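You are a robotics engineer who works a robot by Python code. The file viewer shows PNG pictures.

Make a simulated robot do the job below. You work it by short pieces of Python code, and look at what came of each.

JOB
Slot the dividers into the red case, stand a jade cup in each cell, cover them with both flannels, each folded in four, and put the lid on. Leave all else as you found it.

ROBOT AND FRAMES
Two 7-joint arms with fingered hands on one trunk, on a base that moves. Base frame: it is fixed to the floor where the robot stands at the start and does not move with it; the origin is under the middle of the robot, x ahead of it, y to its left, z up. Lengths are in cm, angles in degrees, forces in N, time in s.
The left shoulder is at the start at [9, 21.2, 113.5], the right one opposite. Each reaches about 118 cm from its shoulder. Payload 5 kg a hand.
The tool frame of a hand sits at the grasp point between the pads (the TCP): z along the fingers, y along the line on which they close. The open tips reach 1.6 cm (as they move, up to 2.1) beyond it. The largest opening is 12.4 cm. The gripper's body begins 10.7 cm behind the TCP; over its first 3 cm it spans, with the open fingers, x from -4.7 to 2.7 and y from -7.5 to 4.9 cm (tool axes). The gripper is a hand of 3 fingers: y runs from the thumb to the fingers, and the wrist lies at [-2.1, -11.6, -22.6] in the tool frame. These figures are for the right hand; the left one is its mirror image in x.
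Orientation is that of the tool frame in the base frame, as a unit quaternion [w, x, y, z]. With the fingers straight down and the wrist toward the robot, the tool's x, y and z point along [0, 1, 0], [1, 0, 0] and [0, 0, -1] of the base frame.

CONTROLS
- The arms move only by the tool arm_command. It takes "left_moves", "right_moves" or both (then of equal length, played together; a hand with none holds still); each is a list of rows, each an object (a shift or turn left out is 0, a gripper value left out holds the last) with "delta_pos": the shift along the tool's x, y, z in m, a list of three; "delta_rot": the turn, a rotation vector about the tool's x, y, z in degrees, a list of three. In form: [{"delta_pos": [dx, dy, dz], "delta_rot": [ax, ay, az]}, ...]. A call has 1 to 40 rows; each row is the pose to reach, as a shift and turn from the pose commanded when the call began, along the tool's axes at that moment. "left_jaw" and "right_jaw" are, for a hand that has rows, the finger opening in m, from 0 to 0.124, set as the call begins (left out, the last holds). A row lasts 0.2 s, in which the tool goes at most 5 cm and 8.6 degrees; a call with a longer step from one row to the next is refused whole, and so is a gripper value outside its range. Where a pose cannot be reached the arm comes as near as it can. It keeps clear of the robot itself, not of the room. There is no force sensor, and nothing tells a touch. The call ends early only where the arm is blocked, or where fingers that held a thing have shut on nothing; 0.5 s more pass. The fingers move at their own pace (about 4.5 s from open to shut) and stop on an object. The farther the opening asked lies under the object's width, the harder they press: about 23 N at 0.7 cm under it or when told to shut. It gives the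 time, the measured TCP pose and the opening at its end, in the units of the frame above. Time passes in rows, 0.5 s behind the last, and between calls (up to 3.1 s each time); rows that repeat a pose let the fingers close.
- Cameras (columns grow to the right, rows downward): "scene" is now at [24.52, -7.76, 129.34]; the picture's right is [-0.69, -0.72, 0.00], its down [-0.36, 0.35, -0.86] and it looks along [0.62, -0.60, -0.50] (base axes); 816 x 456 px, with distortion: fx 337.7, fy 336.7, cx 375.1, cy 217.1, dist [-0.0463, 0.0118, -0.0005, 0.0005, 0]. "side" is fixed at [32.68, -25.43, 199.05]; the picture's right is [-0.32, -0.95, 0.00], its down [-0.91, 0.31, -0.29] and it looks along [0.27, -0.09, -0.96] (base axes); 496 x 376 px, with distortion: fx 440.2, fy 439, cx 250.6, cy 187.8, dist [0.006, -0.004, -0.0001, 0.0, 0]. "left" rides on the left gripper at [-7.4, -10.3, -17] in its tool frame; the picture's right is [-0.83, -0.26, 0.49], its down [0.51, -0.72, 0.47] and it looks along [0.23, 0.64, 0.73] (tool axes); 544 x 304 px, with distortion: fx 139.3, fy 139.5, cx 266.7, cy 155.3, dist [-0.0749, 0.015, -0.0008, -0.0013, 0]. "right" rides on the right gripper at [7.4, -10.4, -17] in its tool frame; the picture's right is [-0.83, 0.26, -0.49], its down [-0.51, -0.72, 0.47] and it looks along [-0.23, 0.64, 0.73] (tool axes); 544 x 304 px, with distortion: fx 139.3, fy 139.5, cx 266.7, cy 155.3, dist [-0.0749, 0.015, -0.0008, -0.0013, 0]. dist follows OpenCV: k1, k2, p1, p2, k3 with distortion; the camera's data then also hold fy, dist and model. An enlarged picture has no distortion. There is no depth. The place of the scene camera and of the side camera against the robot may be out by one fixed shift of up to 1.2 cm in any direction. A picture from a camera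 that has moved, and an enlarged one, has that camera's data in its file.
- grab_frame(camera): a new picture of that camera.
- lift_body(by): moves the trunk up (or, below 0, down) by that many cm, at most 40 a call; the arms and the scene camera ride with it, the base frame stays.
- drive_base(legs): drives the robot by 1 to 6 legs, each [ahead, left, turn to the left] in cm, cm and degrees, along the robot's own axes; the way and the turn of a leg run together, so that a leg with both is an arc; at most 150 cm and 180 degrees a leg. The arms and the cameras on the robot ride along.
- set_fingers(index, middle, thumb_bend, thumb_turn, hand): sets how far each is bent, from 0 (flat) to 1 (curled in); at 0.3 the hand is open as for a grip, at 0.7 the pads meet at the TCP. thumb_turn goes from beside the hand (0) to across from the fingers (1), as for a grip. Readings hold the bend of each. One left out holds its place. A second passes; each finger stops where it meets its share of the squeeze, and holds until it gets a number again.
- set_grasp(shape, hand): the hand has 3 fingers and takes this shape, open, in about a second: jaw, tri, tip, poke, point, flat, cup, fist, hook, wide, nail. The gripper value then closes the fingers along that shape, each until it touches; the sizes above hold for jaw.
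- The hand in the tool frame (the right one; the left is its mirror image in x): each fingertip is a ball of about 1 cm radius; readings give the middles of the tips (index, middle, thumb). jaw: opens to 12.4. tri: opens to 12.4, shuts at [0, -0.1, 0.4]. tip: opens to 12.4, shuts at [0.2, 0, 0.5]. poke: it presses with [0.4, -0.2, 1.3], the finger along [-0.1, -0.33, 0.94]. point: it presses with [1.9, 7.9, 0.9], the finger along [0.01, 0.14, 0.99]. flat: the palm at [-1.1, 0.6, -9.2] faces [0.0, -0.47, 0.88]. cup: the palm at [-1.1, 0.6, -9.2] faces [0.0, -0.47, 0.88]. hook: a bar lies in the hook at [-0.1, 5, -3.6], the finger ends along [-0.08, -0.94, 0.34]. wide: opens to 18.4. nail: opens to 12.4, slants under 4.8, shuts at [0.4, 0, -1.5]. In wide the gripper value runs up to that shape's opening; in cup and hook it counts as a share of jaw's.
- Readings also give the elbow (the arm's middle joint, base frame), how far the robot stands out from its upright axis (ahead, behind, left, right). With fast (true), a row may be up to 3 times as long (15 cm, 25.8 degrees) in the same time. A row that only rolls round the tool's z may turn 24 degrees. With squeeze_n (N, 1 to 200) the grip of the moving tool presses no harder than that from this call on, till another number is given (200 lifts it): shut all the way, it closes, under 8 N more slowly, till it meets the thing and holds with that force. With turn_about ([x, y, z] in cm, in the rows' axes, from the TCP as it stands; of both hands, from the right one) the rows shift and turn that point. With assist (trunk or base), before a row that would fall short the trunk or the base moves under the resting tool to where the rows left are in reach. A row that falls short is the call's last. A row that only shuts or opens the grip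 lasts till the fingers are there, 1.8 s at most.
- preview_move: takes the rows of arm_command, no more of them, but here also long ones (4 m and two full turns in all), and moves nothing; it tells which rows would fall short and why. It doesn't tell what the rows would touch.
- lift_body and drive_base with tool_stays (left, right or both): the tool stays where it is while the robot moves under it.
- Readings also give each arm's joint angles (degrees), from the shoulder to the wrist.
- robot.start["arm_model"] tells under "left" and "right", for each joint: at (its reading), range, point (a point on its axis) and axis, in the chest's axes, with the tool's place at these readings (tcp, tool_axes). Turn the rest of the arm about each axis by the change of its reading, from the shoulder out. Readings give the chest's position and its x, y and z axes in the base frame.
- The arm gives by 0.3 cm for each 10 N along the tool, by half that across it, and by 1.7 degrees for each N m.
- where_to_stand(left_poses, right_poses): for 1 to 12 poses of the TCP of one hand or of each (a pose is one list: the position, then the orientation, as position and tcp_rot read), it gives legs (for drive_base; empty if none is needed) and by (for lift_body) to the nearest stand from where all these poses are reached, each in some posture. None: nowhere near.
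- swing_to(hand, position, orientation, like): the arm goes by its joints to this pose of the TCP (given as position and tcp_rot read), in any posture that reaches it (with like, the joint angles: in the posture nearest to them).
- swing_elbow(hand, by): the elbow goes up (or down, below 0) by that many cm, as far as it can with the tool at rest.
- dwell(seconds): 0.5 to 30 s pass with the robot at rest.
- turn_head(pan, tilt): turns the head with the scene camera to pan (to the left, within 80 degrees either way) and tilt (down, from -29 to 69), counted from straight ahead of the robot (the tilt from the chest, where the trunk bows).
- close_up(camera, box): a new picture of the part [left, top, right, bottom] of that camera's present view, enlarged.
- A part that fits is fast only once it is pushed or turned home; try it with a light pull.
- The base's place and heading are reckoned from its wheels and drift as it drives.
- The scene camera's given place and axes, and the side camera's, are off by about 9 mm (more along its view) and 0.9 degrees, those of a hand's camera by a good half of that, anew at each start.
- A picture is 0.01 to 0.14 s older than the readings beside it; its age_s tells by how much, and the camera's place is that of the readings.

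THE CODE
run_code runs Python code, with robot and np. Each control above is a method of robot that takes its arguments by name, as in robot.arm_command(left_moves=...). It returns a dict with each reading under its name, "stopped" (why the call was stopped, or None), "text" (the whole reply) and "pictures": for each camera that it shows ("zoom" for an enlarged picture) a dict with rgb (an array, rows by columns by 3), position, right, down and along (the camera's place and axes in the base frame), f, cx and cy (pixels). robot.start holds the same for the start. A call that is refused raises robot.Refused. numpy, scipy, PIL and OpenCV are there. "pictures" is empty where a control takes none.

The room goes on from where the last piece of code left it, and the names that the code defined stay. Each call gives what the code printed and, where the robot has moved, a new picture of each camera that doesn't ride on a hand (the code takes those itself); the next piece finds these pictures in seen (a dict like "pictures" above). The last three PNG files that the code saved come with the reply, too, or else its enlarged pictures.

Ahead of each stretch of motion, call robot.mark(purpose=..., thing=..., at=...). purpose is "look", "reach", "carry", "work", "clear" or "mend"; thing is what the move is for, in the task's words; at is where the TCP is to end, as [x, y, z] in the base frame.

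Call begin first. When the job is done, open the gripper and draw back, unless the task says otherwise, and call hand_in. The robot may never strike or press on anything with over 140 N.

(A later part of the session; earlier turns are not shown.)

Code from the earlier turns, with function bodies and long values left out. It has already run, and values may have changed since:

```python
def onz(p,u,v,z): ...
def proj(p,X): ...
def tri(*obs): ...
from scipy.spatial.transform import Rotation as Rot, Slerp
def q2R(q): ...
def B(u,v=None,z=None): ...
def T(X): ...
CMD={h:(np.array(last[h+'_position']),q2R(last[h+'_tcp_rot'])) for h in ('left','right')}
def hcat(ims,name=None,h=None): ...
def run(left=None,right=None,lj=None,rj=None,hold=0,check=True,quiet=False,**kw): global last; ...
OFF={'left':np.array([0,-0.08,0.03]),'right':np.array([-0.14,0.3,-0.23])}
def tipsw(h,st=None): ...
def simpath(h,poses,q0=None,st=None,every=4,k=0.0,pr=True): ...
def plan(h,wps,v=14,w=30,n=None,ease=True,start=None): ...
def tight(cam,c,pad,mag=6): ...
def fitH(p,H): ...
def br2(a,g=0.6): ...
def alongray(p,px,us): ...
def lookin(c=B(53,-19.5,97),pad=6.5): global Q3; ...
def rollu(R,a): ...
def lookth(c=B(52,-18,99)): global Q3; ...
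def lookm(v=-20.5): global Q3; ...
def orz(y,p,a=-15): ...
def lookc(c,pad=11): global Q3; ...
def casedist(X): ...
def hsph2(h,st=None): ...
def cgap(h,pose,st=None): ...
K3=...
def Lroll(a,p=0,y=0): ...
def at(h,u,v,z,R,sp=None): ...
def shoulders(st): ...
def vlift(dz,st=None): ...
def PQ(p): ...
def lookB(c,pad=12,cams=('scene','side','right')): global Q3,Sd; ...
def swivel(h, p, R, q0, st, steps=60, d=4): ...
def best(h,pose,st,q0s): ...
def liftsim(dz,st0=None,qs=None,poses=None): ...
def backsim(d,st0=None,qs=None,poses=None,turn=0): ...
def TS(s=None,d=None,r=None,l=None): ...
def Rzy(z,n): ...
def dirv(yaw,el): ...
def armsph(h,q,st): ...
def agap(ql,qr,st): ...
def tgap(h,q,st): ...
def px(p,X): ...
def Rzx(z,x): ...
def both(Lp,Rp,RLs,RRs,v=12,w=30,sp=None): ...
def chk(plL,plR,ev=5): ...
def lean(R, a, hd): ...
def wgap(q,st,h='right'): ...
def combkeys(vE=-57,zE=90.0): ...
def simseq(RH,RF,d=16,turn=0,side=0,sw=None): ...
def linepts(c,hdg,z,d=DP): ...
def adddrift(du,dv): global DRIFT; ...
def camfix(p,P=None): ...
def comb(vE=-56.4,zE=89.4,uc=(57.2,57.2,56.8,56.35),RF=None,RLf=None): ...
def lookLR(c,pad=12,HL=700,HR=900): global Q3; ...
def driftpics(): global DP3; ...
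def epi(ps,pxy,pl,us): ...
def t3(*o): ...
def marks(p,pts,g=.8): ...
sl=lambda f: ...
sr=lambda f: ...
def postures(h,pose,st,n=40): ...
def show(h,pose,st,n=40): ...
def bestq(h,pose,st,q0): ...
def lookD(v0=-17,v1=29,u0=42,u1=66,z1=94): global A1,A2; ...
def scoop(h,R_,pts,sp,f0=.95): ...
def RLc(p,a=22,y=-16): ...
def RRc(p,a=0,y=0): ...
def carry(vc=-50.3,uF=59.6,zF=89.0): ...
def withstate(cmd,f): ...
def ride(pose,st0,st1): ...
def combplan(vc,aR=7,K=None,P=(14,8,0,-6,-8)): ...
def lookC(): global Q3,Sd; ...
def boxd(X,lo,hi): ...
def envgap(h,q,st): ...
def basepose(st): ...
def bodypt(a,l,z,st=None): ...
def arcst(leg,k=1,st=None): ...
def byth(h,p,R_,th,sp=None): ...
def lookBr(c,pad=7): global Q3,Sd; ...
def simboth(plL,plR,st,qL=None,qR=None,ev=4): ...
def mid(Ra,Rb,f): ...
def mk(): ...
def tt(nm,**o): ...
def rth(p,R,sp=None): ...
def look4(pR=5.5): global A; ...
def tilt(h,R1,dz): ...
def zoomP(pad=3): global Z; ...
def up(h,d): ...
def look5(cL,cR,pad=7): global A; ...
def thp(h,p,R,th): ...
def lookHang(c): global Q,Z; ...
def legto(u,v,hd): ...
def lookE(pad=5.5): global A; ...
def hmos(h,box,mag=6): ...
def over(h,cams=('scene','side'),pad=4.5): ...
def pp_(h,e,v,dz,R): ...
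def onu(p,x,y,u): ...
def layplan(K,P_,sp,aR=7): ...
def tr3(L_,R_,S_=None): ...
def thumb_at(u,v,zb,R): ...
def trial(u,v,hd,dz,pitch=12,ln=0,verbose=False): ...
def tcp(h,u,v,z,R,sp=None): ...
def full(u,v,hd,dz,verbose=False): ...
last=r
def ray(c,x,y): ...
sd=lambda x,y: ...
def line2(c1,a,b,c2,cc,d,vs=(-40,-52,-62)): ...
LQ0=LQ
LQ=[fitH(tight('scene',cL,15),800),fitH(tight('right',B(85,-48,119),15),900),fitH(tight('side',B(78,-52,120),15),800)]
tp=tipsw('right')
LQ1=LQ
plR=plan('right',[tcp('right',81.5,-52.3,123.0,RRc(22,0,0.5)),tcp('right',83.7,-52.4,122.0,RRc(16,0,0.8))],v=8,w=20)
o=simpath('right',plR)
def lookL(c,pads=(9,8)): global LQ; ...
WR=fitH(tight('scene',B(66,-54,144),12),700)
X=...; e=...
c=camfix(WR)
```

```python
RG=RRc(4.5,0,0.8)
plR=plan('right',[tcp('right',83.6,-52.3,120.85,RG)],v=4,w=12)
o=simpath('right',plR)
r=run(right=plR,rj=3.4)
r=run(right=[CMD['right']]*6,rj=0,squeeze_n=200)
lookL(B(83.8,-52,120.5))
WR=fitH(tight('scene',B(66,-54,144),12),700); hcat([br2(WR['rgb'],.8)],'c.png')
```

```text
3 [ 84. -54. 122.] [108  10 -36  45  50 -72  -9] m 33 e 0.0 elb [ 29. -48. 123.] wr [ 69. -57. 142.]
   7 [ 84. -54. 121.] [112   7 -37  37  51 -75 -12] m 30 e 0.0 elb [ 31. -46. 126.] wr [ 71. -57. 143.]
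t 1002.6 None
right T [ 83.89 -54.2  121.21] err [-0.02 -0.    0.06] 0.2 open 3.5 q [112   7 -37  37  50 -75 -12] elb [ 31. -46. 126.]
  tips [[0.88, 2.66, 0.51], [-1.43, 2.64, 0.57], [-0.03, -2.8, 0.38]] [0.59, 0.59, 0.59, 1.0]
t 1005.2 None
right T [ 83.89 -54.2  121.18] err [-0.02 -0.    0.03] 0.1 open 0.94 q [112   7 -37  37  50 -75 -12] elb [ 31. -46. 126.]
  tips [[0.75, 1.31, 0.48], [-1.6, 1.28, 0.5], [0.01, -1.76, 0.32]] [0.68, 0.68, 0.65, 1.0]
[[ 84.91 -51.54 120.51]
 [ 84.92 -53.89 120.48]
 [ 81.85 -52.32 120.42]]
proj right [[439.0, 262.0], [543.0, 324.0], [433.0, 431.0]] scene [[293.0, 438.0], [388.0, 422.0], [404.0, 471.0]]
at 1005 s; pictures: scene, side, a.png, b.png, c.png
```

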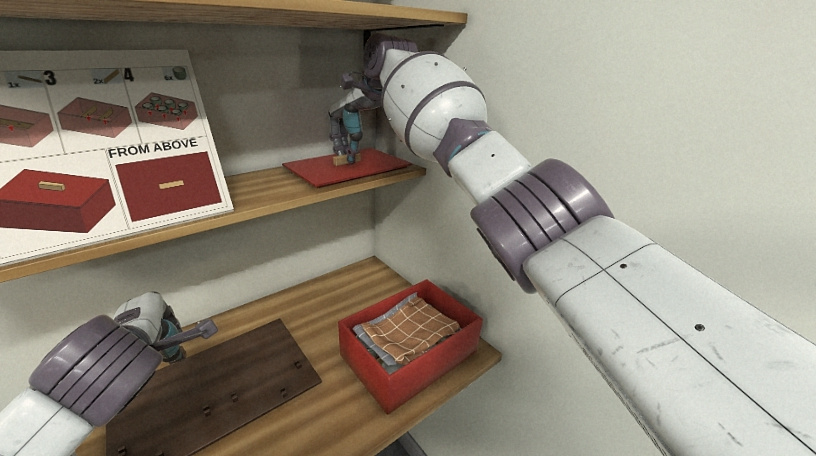

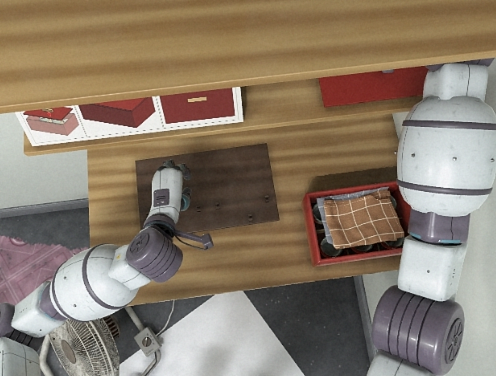

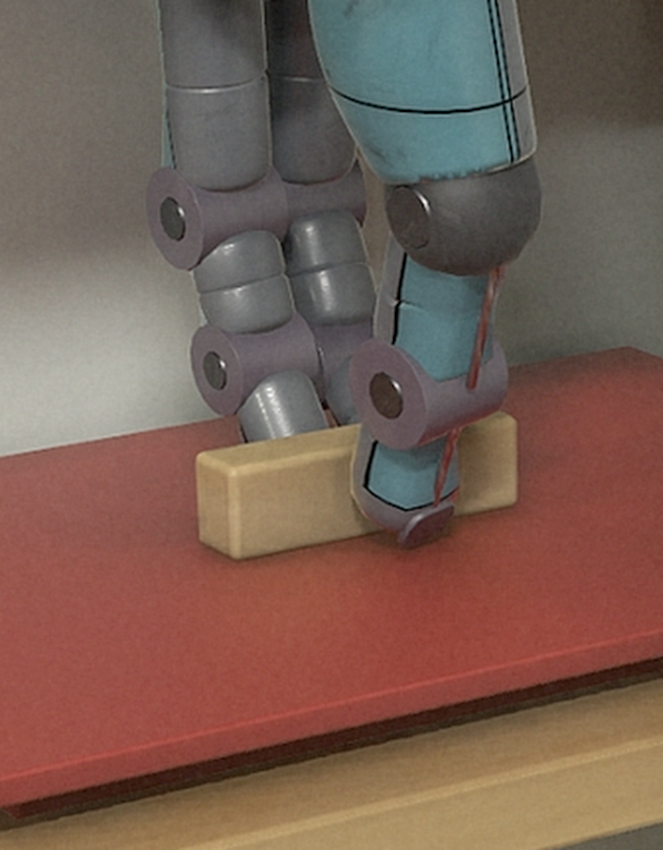

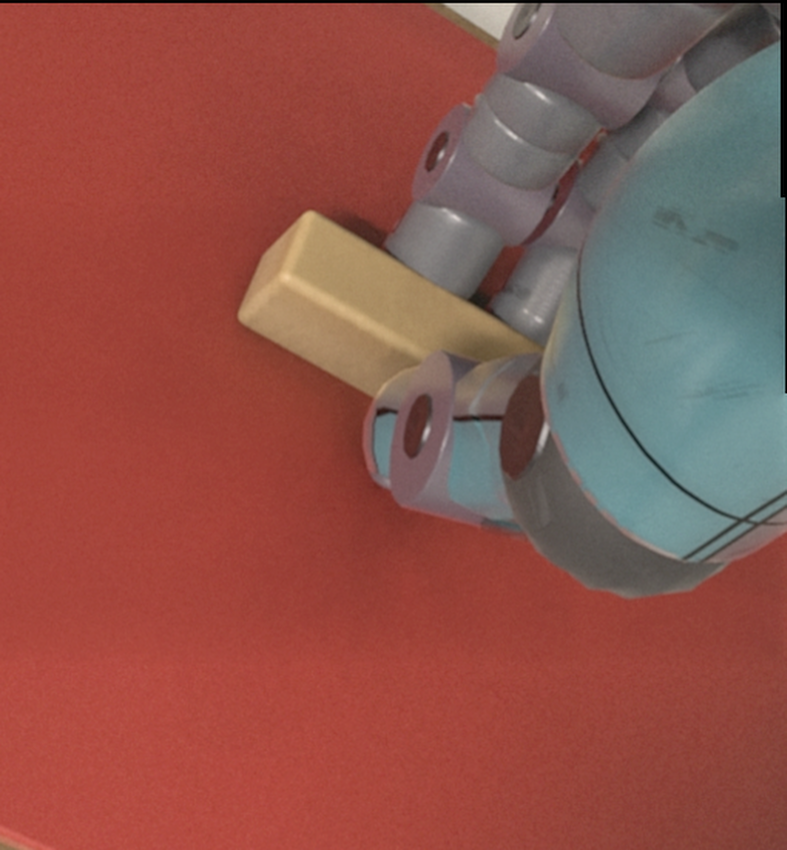

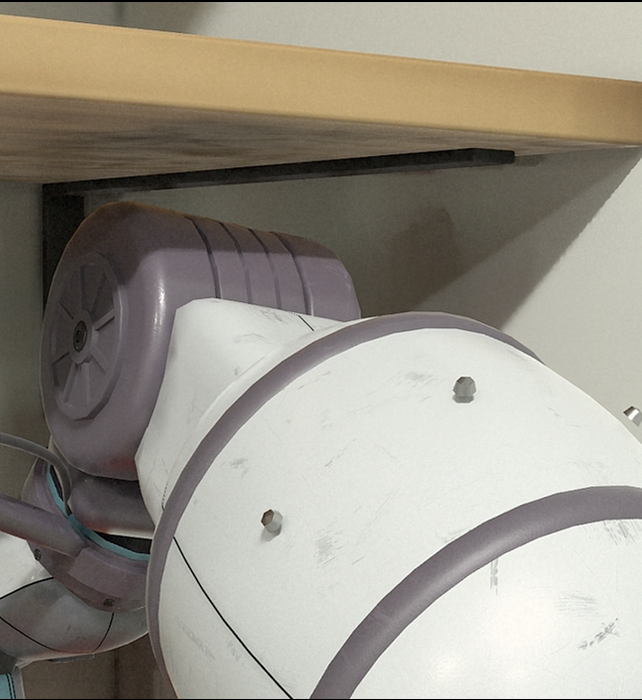

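```python
o_,w_=ray(camfix(WR),125,201); t_=(-50.5-T(o_)[1])/T(w_)[1]; print('wrist top',T(o_+t_*w_))
def lidpic():
    p,R=CMD['right']; c=p+OFF['right']+R@np.array([5,0,1.7])
    return fitH(tight('right',c,15),900)
REF=lidpic(); REFpose=(np.array(last['right_position']),q2R(last['right_tcp_rot']))
plR=plan('right',[tcp('right',83.4,-52.3,121.5,RG,2.5),tcp('right',81.5,-52.2,121.6,RG,6),tcp('right',77.5,-52.0,121.7,RG,8)])
robot.mark(purpose='carry',thing='lid',at=[float(x) for x in tcp('right',55.8,-50,93.4,None)[0]])
r=run(right=plR)
NOW=lidpic(); hcat([br2(REF['rgb'],.8),br2(NOW['rgb'],.8)],'b.png',h=800)
S_=fitH(tight('scene',B(78,-52,120),18),800); hcat([br2(S_['rgb'],.8)],'a.png')
```

```text
wrist top [ 69.42 -50.5  146.6 ]
t 1007.3 None
right T [ 77.85 -53.88 121.93] err [ 0.04  0.02 -0.07] 0.2 open 0.92 q [106  15 -37  57  52 -82  -4] elb [ 27. -51. 121.]
  tips [[0.75, 1.31, 0.48], [-1.6, 1.28, 0.5], [0.01, -1.76, 0.32]] [0.68, 0.68, 0.65, 1.0]
at 1007 s; pictures: scene, side, b.png, a.png
```

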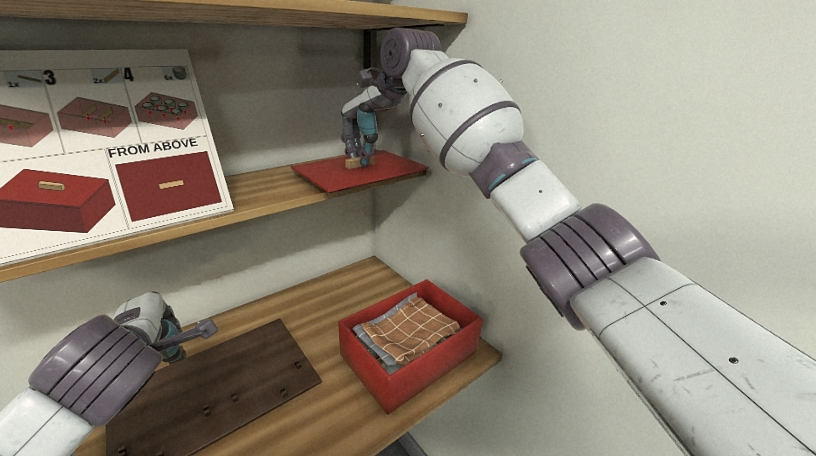

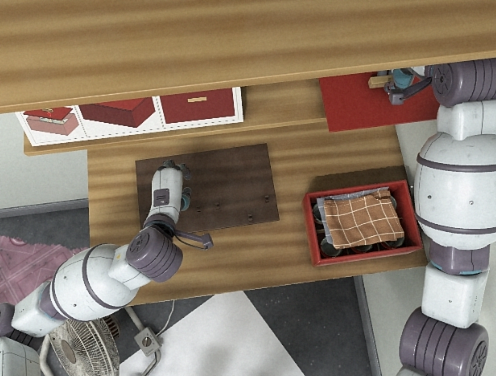

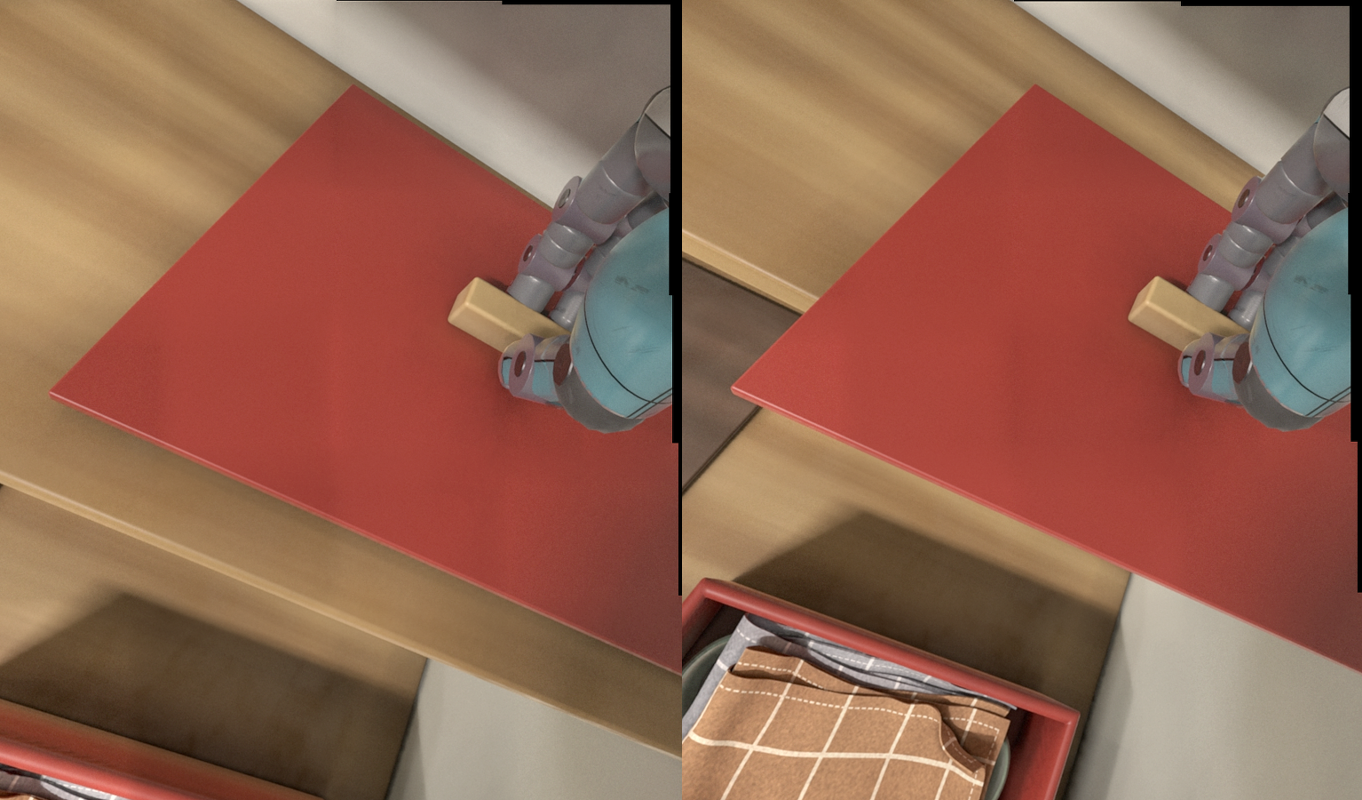

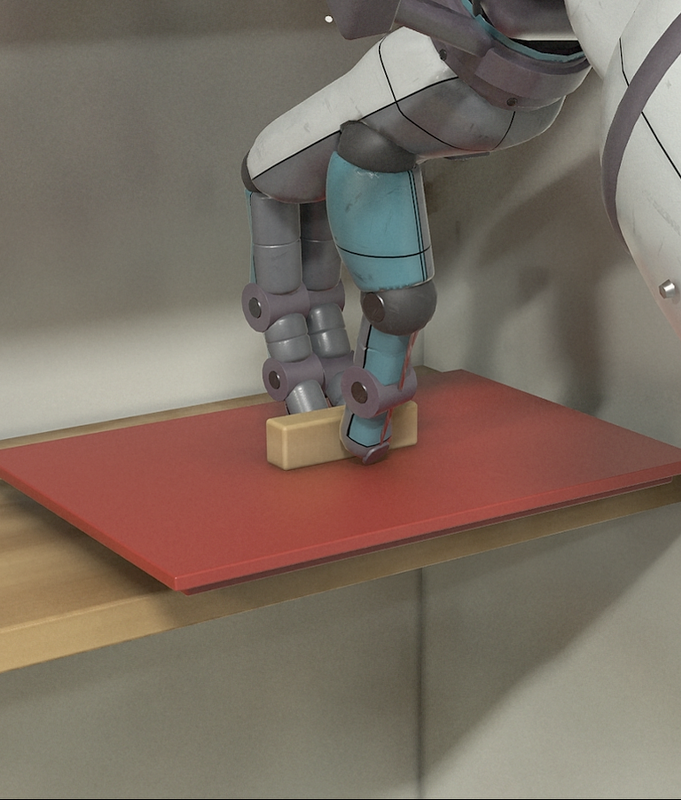

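```python
RP=RRc(4.5,0,0.1)
plR=plan('right',[tcp('right',66,-51.2,121.9,RG,16),tcp('right',59.5,-50.7,119.5,RG,16),tcp('right',55.9,-50.3,108,RP,16),tcp('right',55.5,-50.2,101,RP,12),tcp('right',55.5,-50.2,96.2,RP,7)])
o=simpath('right',plR); print(min(wgap(q,last) for q,_ in o), min(envgap('right',q,last)['sh2'] for q,_ in o))
print([T(p+OFF['right']).round(1)[[0,2]].tolist() for p,_ in plR])
r=run(right=plR)
def lookLid():
    global K3
    for _ in range(3): robot.grab_frame(camera='side')
    c=B(56,-49.9,90)
    K3=[fitH(tight('scene',c,17),1000),fitH(tight('side',c,16),1000),fitH(tight('right',B(52,-48,91),15),1000)]
    print([q['rgb'].shape for q in K3])
    for q,n in zip(K3,'abc'): hcat([br2(q['rgb'],.8)[:,:1900]],n+'.png')
lookLid()
```

```text
3 [ 69. -53. 122.] [ 99  23 -35  77  54 -89   3] m 26 e 0.0 elb [ 21. -56. 116.] wr [ 56. -56. 144.]
   7 [ 59. -52. 118.] [ 89  32 -30  97  57 -93  10] m 22 e 0.0 elb [ 13. -60. 110.] wr [ 45. -55. 140.]
   11 [ 56. -52. 106.] [ 76  37 -30 104  54 -85  10] m 30 e 0.0 elb [  6. -59. 103.] wr [ 43. -54. 128.]
   15 [ 56. -52.  98.] [ 69  37 -31 104  50 -79   9] m 36 e 0.0 elb [  3. -58. 100.] wr [ 43. -54. 120.]
   18 [ 56. -52.  96.] [ 68  37 -31 103  50 -77   8] m 38 e 0.0 elb [  3. -58.  99.] wr [ 43. -54. 118.]
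1.6 (-1.3, 13)
[[76.9, 121.7], [75.0, 121.8], [72.1, 121.9], [69.0, 121.9], [66.0, 121.9], [62.8, 121.3], [60.0, 119.9], [58.5, 118.0], [57.3, 115.0], [56.4, 111.5], [55.9, 108.4], [55.7, 105.8], [55.6, 103.4], [55.5, 101.3], [55.5, 99.6], [55.5, 98.1], [55.5, 97.0], [55.5, 96.4], [55.5, 96.2]]
t 1011.3 None
right T [ 55.84 -52.07  96.45] err [ 0.02  0.03 -0.05] 0.4 open 0.94 q [ 68  37 -31 103  50 -78   8] elb [  3. -58.  99.]
  tips [[0.75, 1.31, 0.48], [-1.51, 1.17, 0.51], [0.01, -1.76, 0.32]] [0.69, 0.68, 0.65, 1.0]
[(1000, 1078, 3), (1000, 990, 3), (1000, 1029, 3)]
at 1011 s; pictures: scene, side, a.png, b.png, c.png
```

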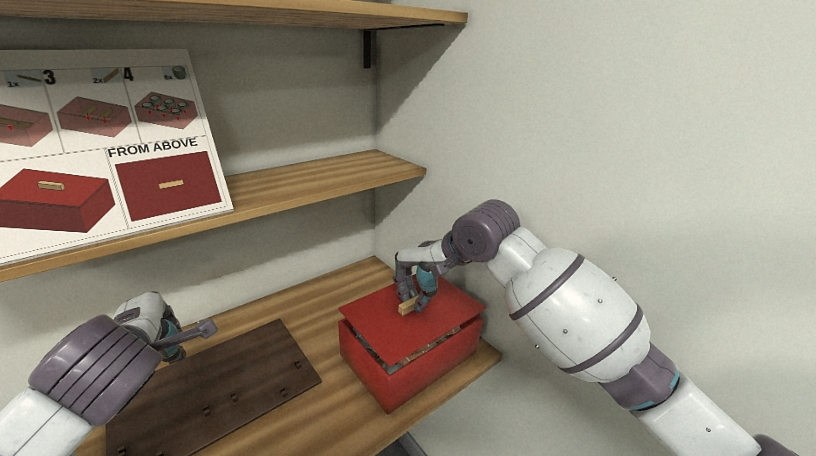

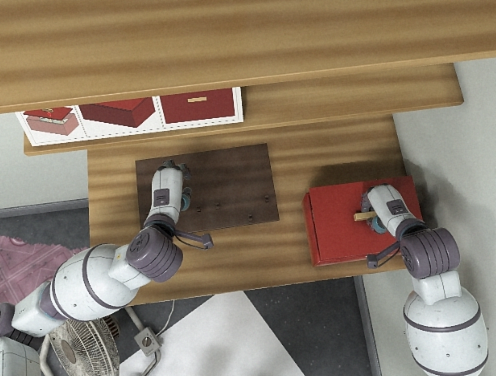

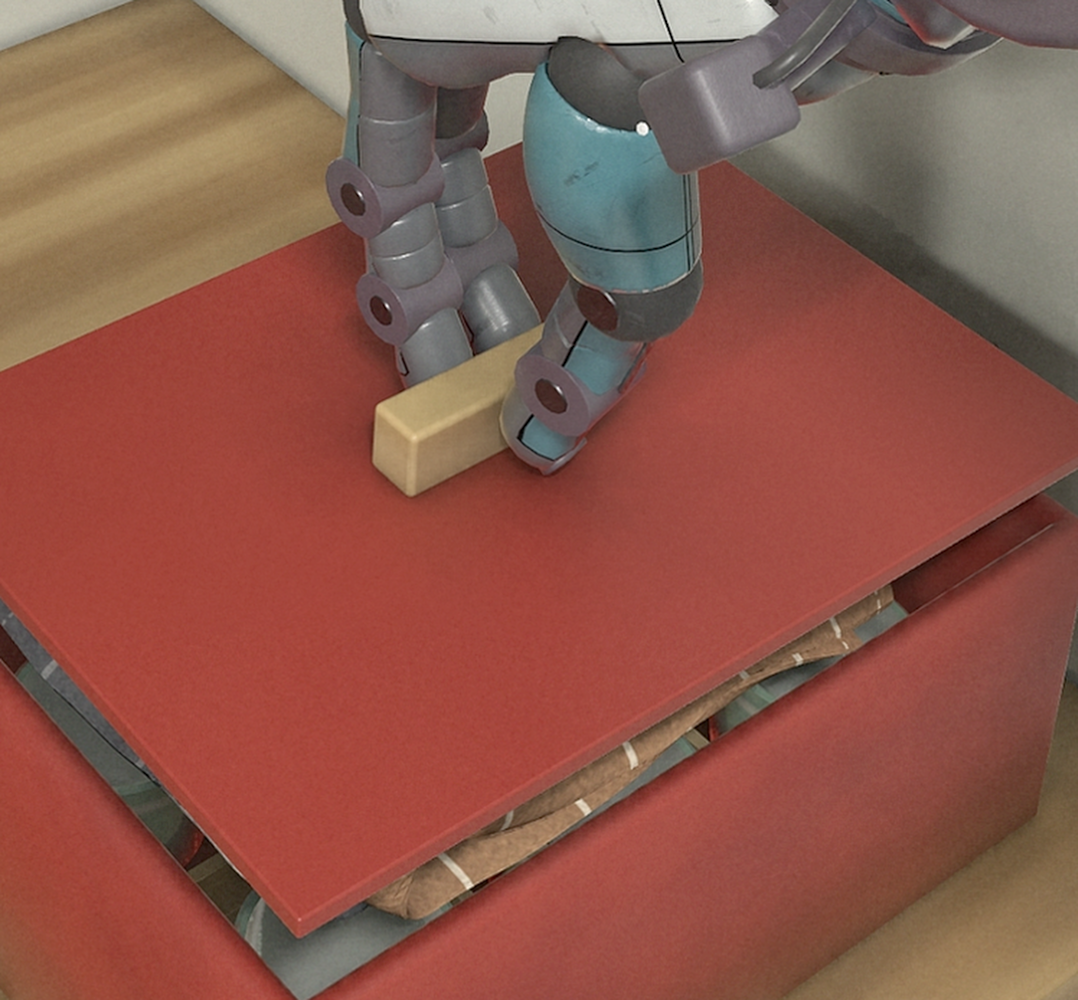

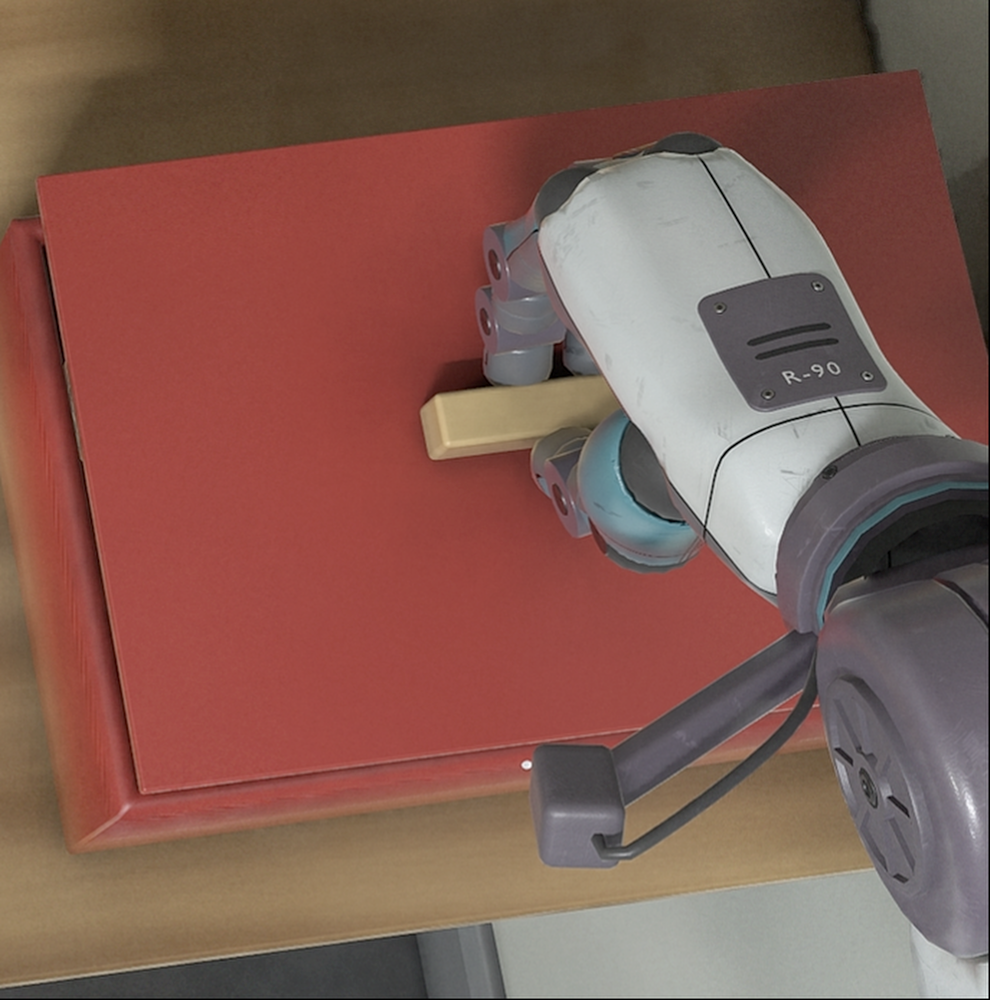

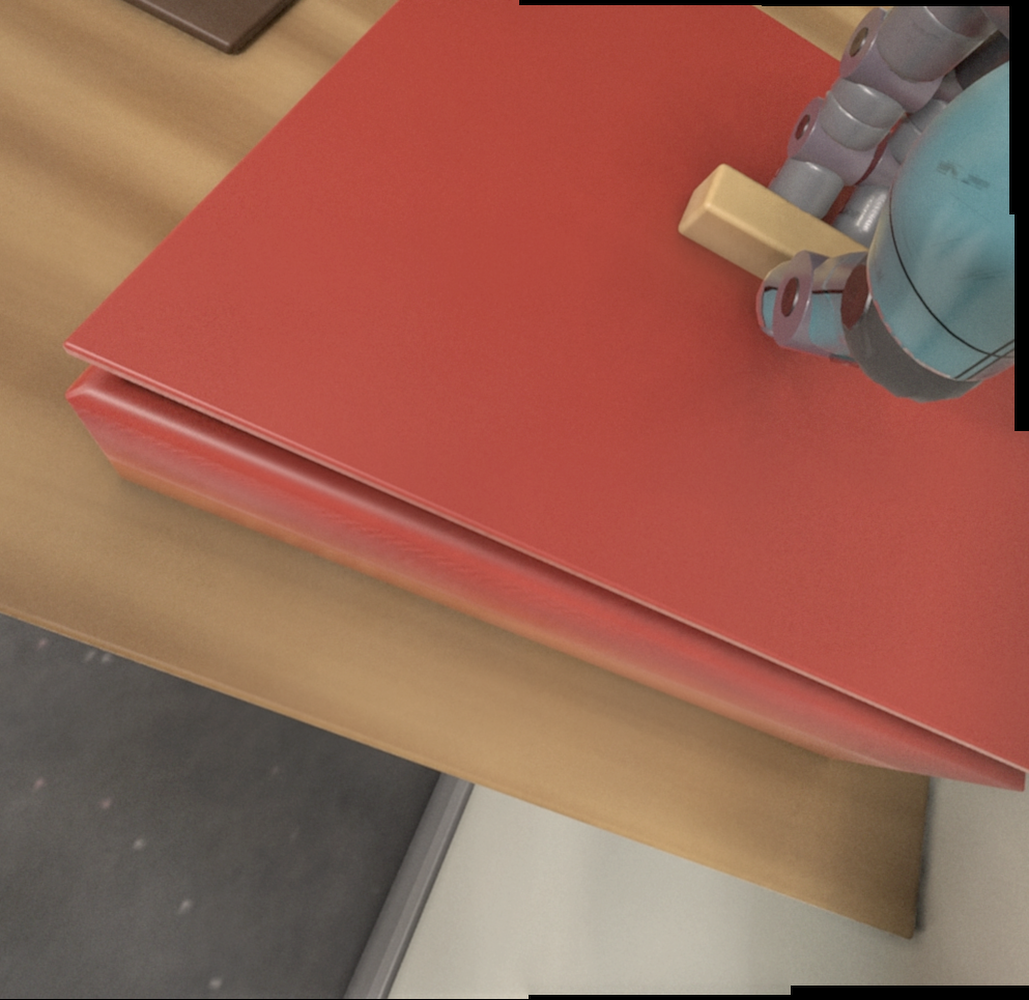

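```python
def corners(zc=92.5,pad=3.6):
    global CP
    CP={}
    for _ in range(2): robot.grab_frame(camera='side')
    for nm,c,cams in (('FL',(47,-36.9,zc),('scene','side','right')),('RL',(64.8,-36.9,zc),('scene','side','left')),('FR',(47,-63.2,zc),('scene','right','left'))):
        ims=[]
        for cam in cams:
            try:
                p=fitH(tight(cam,B(*c),pad),600); CP[nm,cam]=p
                im=br2(p['rgb'],.75)[:,:640]; ims.append(np.pad(im,((0,0),(0,640-im.shape[1]),(0,0))))
            except Exception as e:
                print(nm,cam,e); ims.append(np.zeros((600,640,3),np.uint8))
        hcat(ims,{'FL':'a','RL':'b','FR':'c'}[nm]+'.png')
corners()
```

```text
FR left OpenCV(4.12.0) /io/opencv/modules/imgproc/src/resize.cpp:4208: error: (-215:Assertion failed) !ssize.empty() in function 'resize'
at 1011 s; pictures: a.png, b.png, c.png
```

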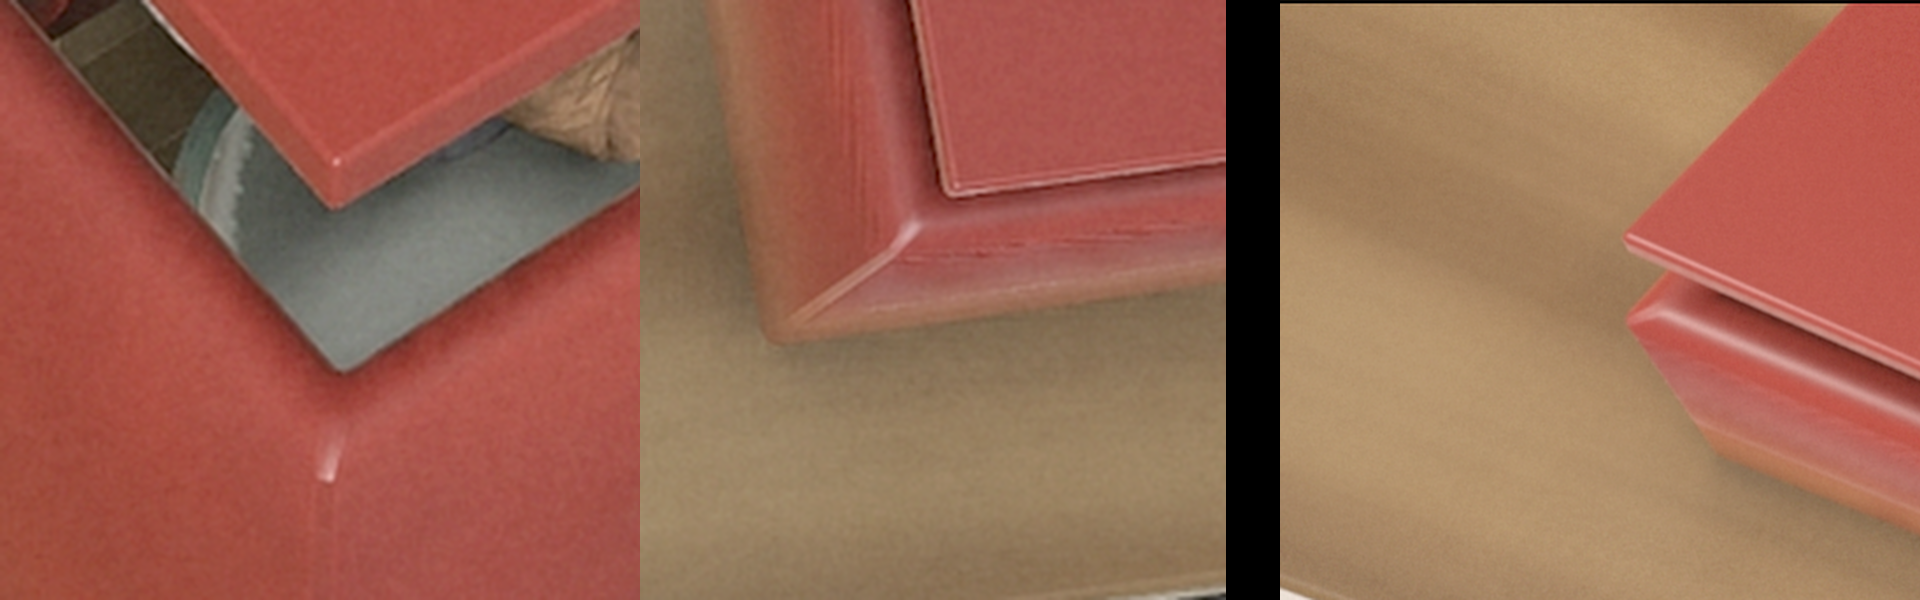

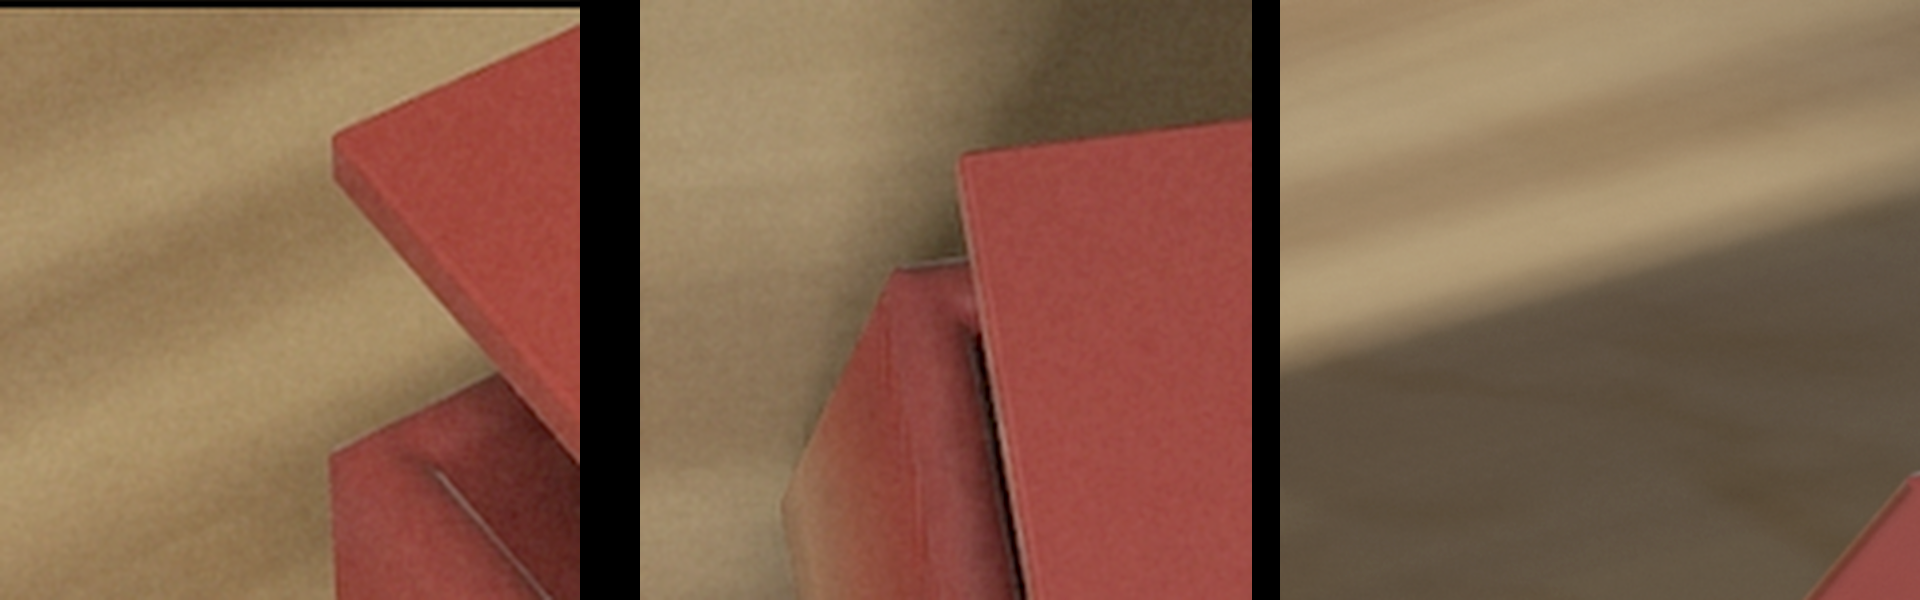

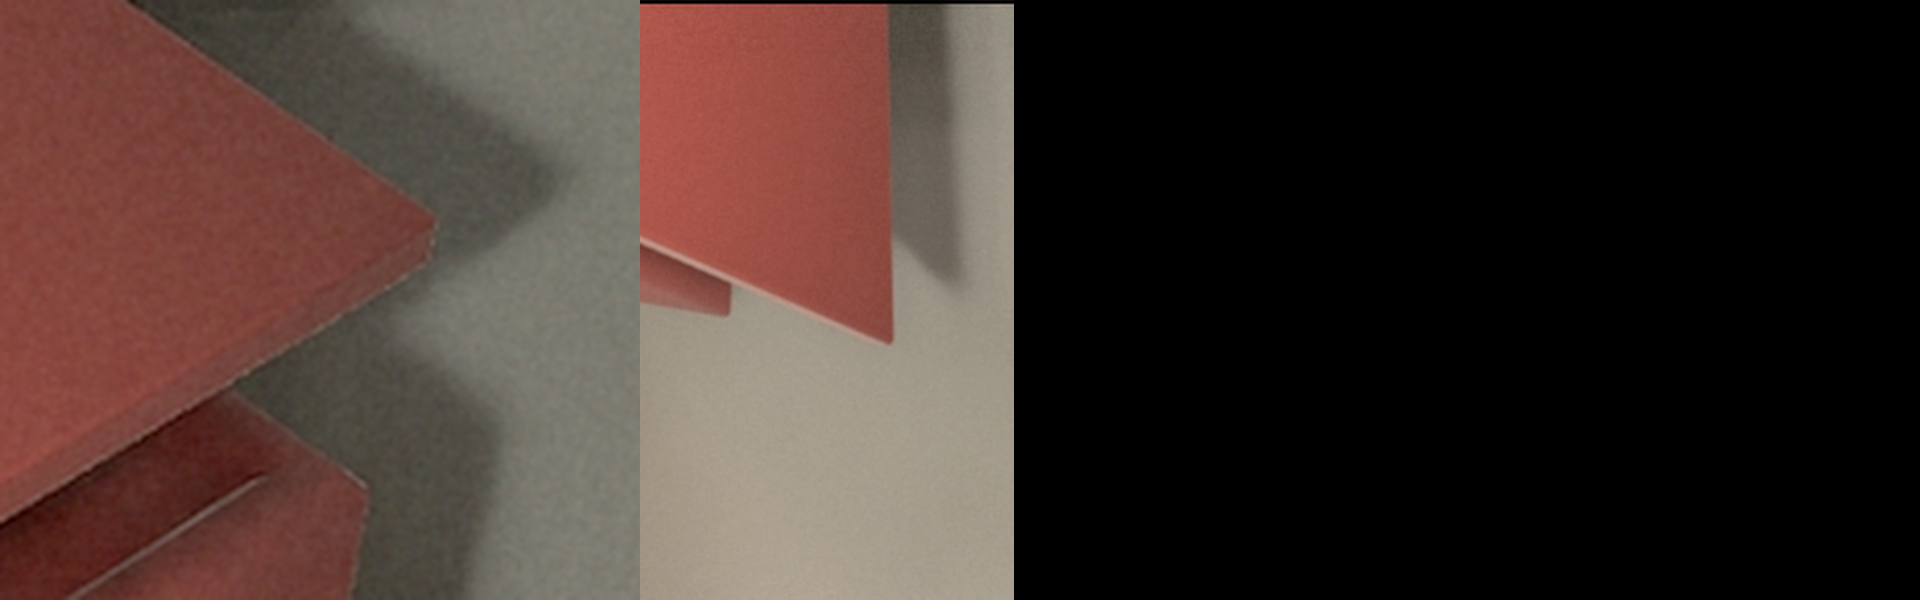

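```python
CC={'FL':(47.09,-36.66,90.9),'RL':(65.07,-36.66,90.9),'FR':(47.09,-63.06,90.9)}
def rel(nm,**o):
    X0=B(*CC[nm]); obs=[]
    for cam,(a,b) in o.items():
        c=camfix(CP[nm,cam]); d=np.array(proj(c,X0[None])[0])-np.array(b)
        obs.append((c,a[0]+d[0],a[1]+d[1]))
    X,e=tri(*obs); return T(X-X0).round(2),e
print('FL',rel('FL',scene=((337,164),(327,482)),side=((312,190),(255,261)),right=((343,238),(347,322))))
print('FL s+s',rel('FL',scene=((337,164),(327,482)),side=((312,190),(255,261))))
print('FL s+r',rel('FL',scene=((337,164),(327,482)),right=((343,238),(347,322))))
print('RL',rel('RL',scene=((333,136),(329,457)),side=((321,155),(253,270))))
print('FR',rel('FR',scene=((438,218),(369,489)),right=((253,345),(90,318))))
print('plate thickness px',47,'of',318)
for z in (94.4,94.6,94.8): print(z,[T(onz(camfix(K3[1]),*xy,z)).round(2)[:2].tolist() for xy in ((37,178),(918,70),(140,792))])
print([T(onz(camfix(K3[1]),*xy,90.9)).round(2)[:2].tolist() for xy in ((12,220),(117,812))])
```

```text
FL (array([ 0.3 , -0.63,  4.12]), [0.58, 0.8, 1.28])
FL s+s (array([ 0.76, -0.26,  4.65]), [0.24, 0.24])
FL s+r (array([-0.21, -0.81,  4.64]), [0.88, 0.88])
RL (array([ 0.34, -0.28,  5.28]), [0.19, 0.19])
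FR (array([ 2.68, -4.09,  0.41]), [0.44, 0.44])
plate thickness px 47 of 318
94.4 [[65.9, -36.95], [65.86, -63.19], [48.01, -36.85]]
94.6 [[65.84, -36.91], [65.81, -63.11], [47.99, -36.82]]
94.8 [[65.79, -36.88], [65.75, -63.02], [47.97, -36.78]]
[[65.63, -36.62], [47.88, -36.73]]
at 1011 s; pictures: none, as the robot has not moved
```

```python
OBS={('FL','scene'):((337,164),(327,482)),('FL','side'):((312,190),(255,261)),('FL','right'):((343,238),(347,322)),('RL','scene'):((333,136),(329,457)),('RL','side'):((321,155),(253,270)),('FR','scene'):((438,218),(369,489)),('FR','right'):((253,345),(90,318))}
for (nm,cam),(a,b) in OBS.items():
    c=camfix(CP[nm,cam]); X0=B(*CC[nm]); p0=proj(c,X0[None])[0]
    J=np.array([proj(c,(X0+B(*d))[None])[0]-p0 for d in ((1,0,0),(0,1,0),(0,0,1))])
    print(nm,cam,CP[nm,cam]['rgb'].shape,'model',p0.round(0),'seen',b,'J',J.round(0).tolist(),'obs',np.subtract(a,b), 'cam',T(c['position']).round(1))
    for h in (3.6,4.2,4.8):
        c_=c; q=np.array(a)+p0-np.array(b); print('    ',h,T(onz(c_,q[0],q[1],90.9+h)-X0).round(2))
```

```text
FL scene (600, 675, 3) model 294.0 seen (327, 482) J [-73.0, -94.0, 3.0] obs [  10 -318] cam [ 15.9 -10.2 143.3]
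     3.6 [ 1.34 -1.06  3.6 ]
     4.2 [ 0.94 -0.72  4.2 ]
     4.8 [ 0.54 -0.39  4.8 ]
FL side (600, 586, 3) model 254.0 seen (255, 261) J [-15.0, -85.0, 14.0] obs [ 57 -71] cam [ 37.8 -17.9 199.7]
     3.6 [ 0.99 -0.25  3.6 ]
     4.2 [ 0.93 -0.15  4.2 ]
     4.8 [ 0.88 -0.04  4.8 ]
FL right (600, 705, 3) model 386.0 seen (347, 322) J [62.0, -80.0, -10.0] obs [ -4 -84] cam [ 43.5 -42.3 113.1]
     3.6 [-0.81 -1.07  3.6 ]
     4.2 [-0.9  -1.22  4.2 ]
     4.8 [-0.99 -1.36  4.8 ]
RL scene (600, 580, 3) model 274.0 seen (329, 457) J [-55.0, -94.0, -5.0] obs [   4 -321] cam [ 15.9 -10.2 143.3]
     3.6 [ 2.03 -1.42  3.6 ]
     4.2 [ 1.4  -1.08  4.2 ]
     4.8 [ 0.77 -0.74  4.8 ]
RL side (600, 612, 3) model 265.0 seen (253, 270) J [-15.0, -89.0, 12.0] obs [  68 -115] cam [ 37.8 -17.9 199.7]
     3.6 [ 0.87 -0.42  3.6 ]
     4.2 [ 0.71 -0.31  4.2 ]
     4.8 [ 0.55 -0.2   4.8 ]
FR scene (600, 728, 3) model 314.0 seen (369, 489) J [-87.0, -68.0, 16.0] obs [  69 -271] cam [ 15.9 -10.2 143.3]
     3.6 [ 0.8  -1.21  3.6 ]
     4.2 [ 0.4  -0.55  4.2 ]
     4.8 [0.01 0.12 4.8 ]
FR right (600, 374, 3) model 100.0 seen (90, 318) J [2.0, -46.0, 44.0] obs [163  27] cam [ 43.5 -42.3 113.1]
     3.6 [1.69 0.1  3.6 ]
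     4.2 [1.52 0.77 4.2 ]
     4.8 [1.35 1.43 4.8 ]
at 1011 s; pictures: none, as the robot has not moved
```

```python
def pj(c,X): return np.array(proj(c,np.array([X,X])))[0]
def rel(nm,O):
    X0=B(*CC[nm]); obs=[]
    for (n_,cam),(a,b) in O.items():
        if n_!=nm: continue
        c=camfix(CP[nm,cam]); d=pj(c,X0)-np.array(b); obs.append((c,a[0]+d[0],a[1]+d[1]))
        print('   ',cam,'model-seen',d.round(0),[T(onz(c,a[0]+d[0],a[1]+d[1],90.9+h)-X0).round(2)[:2].tolist() for h in (3.6,4.0)])
    X,e=tri(*obs); return T(X-X0).round(2),e
for nm in CC: print(nm,rel(nm,OBS))
```

```text
scene model-seen [-33. -33.] [[0.13, -0.1], [-0.12, 0.12]]
    side model-seen [-1. 49.] [[0.39, -0.15], [0.35, -0.08]]
    right model-seen [ 39. -46.] [[0.14, -0.29], [0.07, -0.4]]
FL (array([ 0.3 , -0.21,  3.33]), [0.03, 0.11, 0.1])
    scene model-seen [-55. -21.] [[0.11, -0.29], [-0.29, -0.07]]
    side model-seen [12. 49.] [[0.27, -0.31], [0.16, -0.24]]
RL (array([ 0.3 , -0.37,  3.42]), [0.02, 0.02])
    scene model-seen [-55. -47.] [[-0.31, 0.25], [-0.56, 0.68]]
    right model-seen [ 10. -71.] [[-0.13, 0.24], [-0.2, 0.68]]
FR (array([-0.05, -0.19,  3.21]), [0.01, 0.01])
at 1011 s; pictures: none, as the robot has not moved
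```

```python
Ra=q2R(last['right_tcp_rot']); print('rot err (table axes)',T(Rot.from_matrix(Ra@CMD['right'][1].T).as_rotvec())*57.3)
RP2=RRc(4.3,0,0.1+0.65)
plR=plan('right',[tcp('right',55.38,-49.93,94.35,RP2)],v=3)
r=run(right=plR)
Ra=q2R(last['right_tcp_rot']); print('rot err',T(Rot.from_matrix(Ra@CMD['right'][1].T).as_rotvec())*57.3)
def corners(zc=91.3,pad=2.6):
    global CP
    CP={}
    for _ in range(2): robot.grab_frame(camera='side')
    for nm,c,cams in (('FL',(46.9,-36.9,zc),('scene','side','right')),('RL',(64.8,-36.9,zc),('scene','side')),('FR',(46.7,-63.2,zc),('scene','right'))):
        ims=[]
        for cam in cams:
            p=fitH(tight(cam,B(*c),pad),600); CP[nm,cam]=p
            im=br2(p['rgb'],.75)[:,:640]; ims.append(np.pad(im,((0,0),(0,640-im.shape[1]),(0,0))))
        hcat(ims,{'FL':'a','RL':'b','FR':'c'}[nm]+'.png')
corners()
```

```text
rot err (table axes) [0.1  0.44 0.05]
t 1012.7 None
right T [ 55.67 -51.83  94.62] err [-0.02 -0.   -0.03] 0.2 open 0.92 q [ 66  37 -32 103  49 -76   8] elb [  2. -57.  98.]
  tips [[0.85, 1.32, 0.5], [-1.53, 1.27, 0.53], [0.01, -1.76, 0.32]] [0.69, 0.68, 0.65, 1.0]
rot err [ 0.09  0.07 -0.12]
at 1013 s; pictures: scene, side, a.png, b.png, c.png
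```

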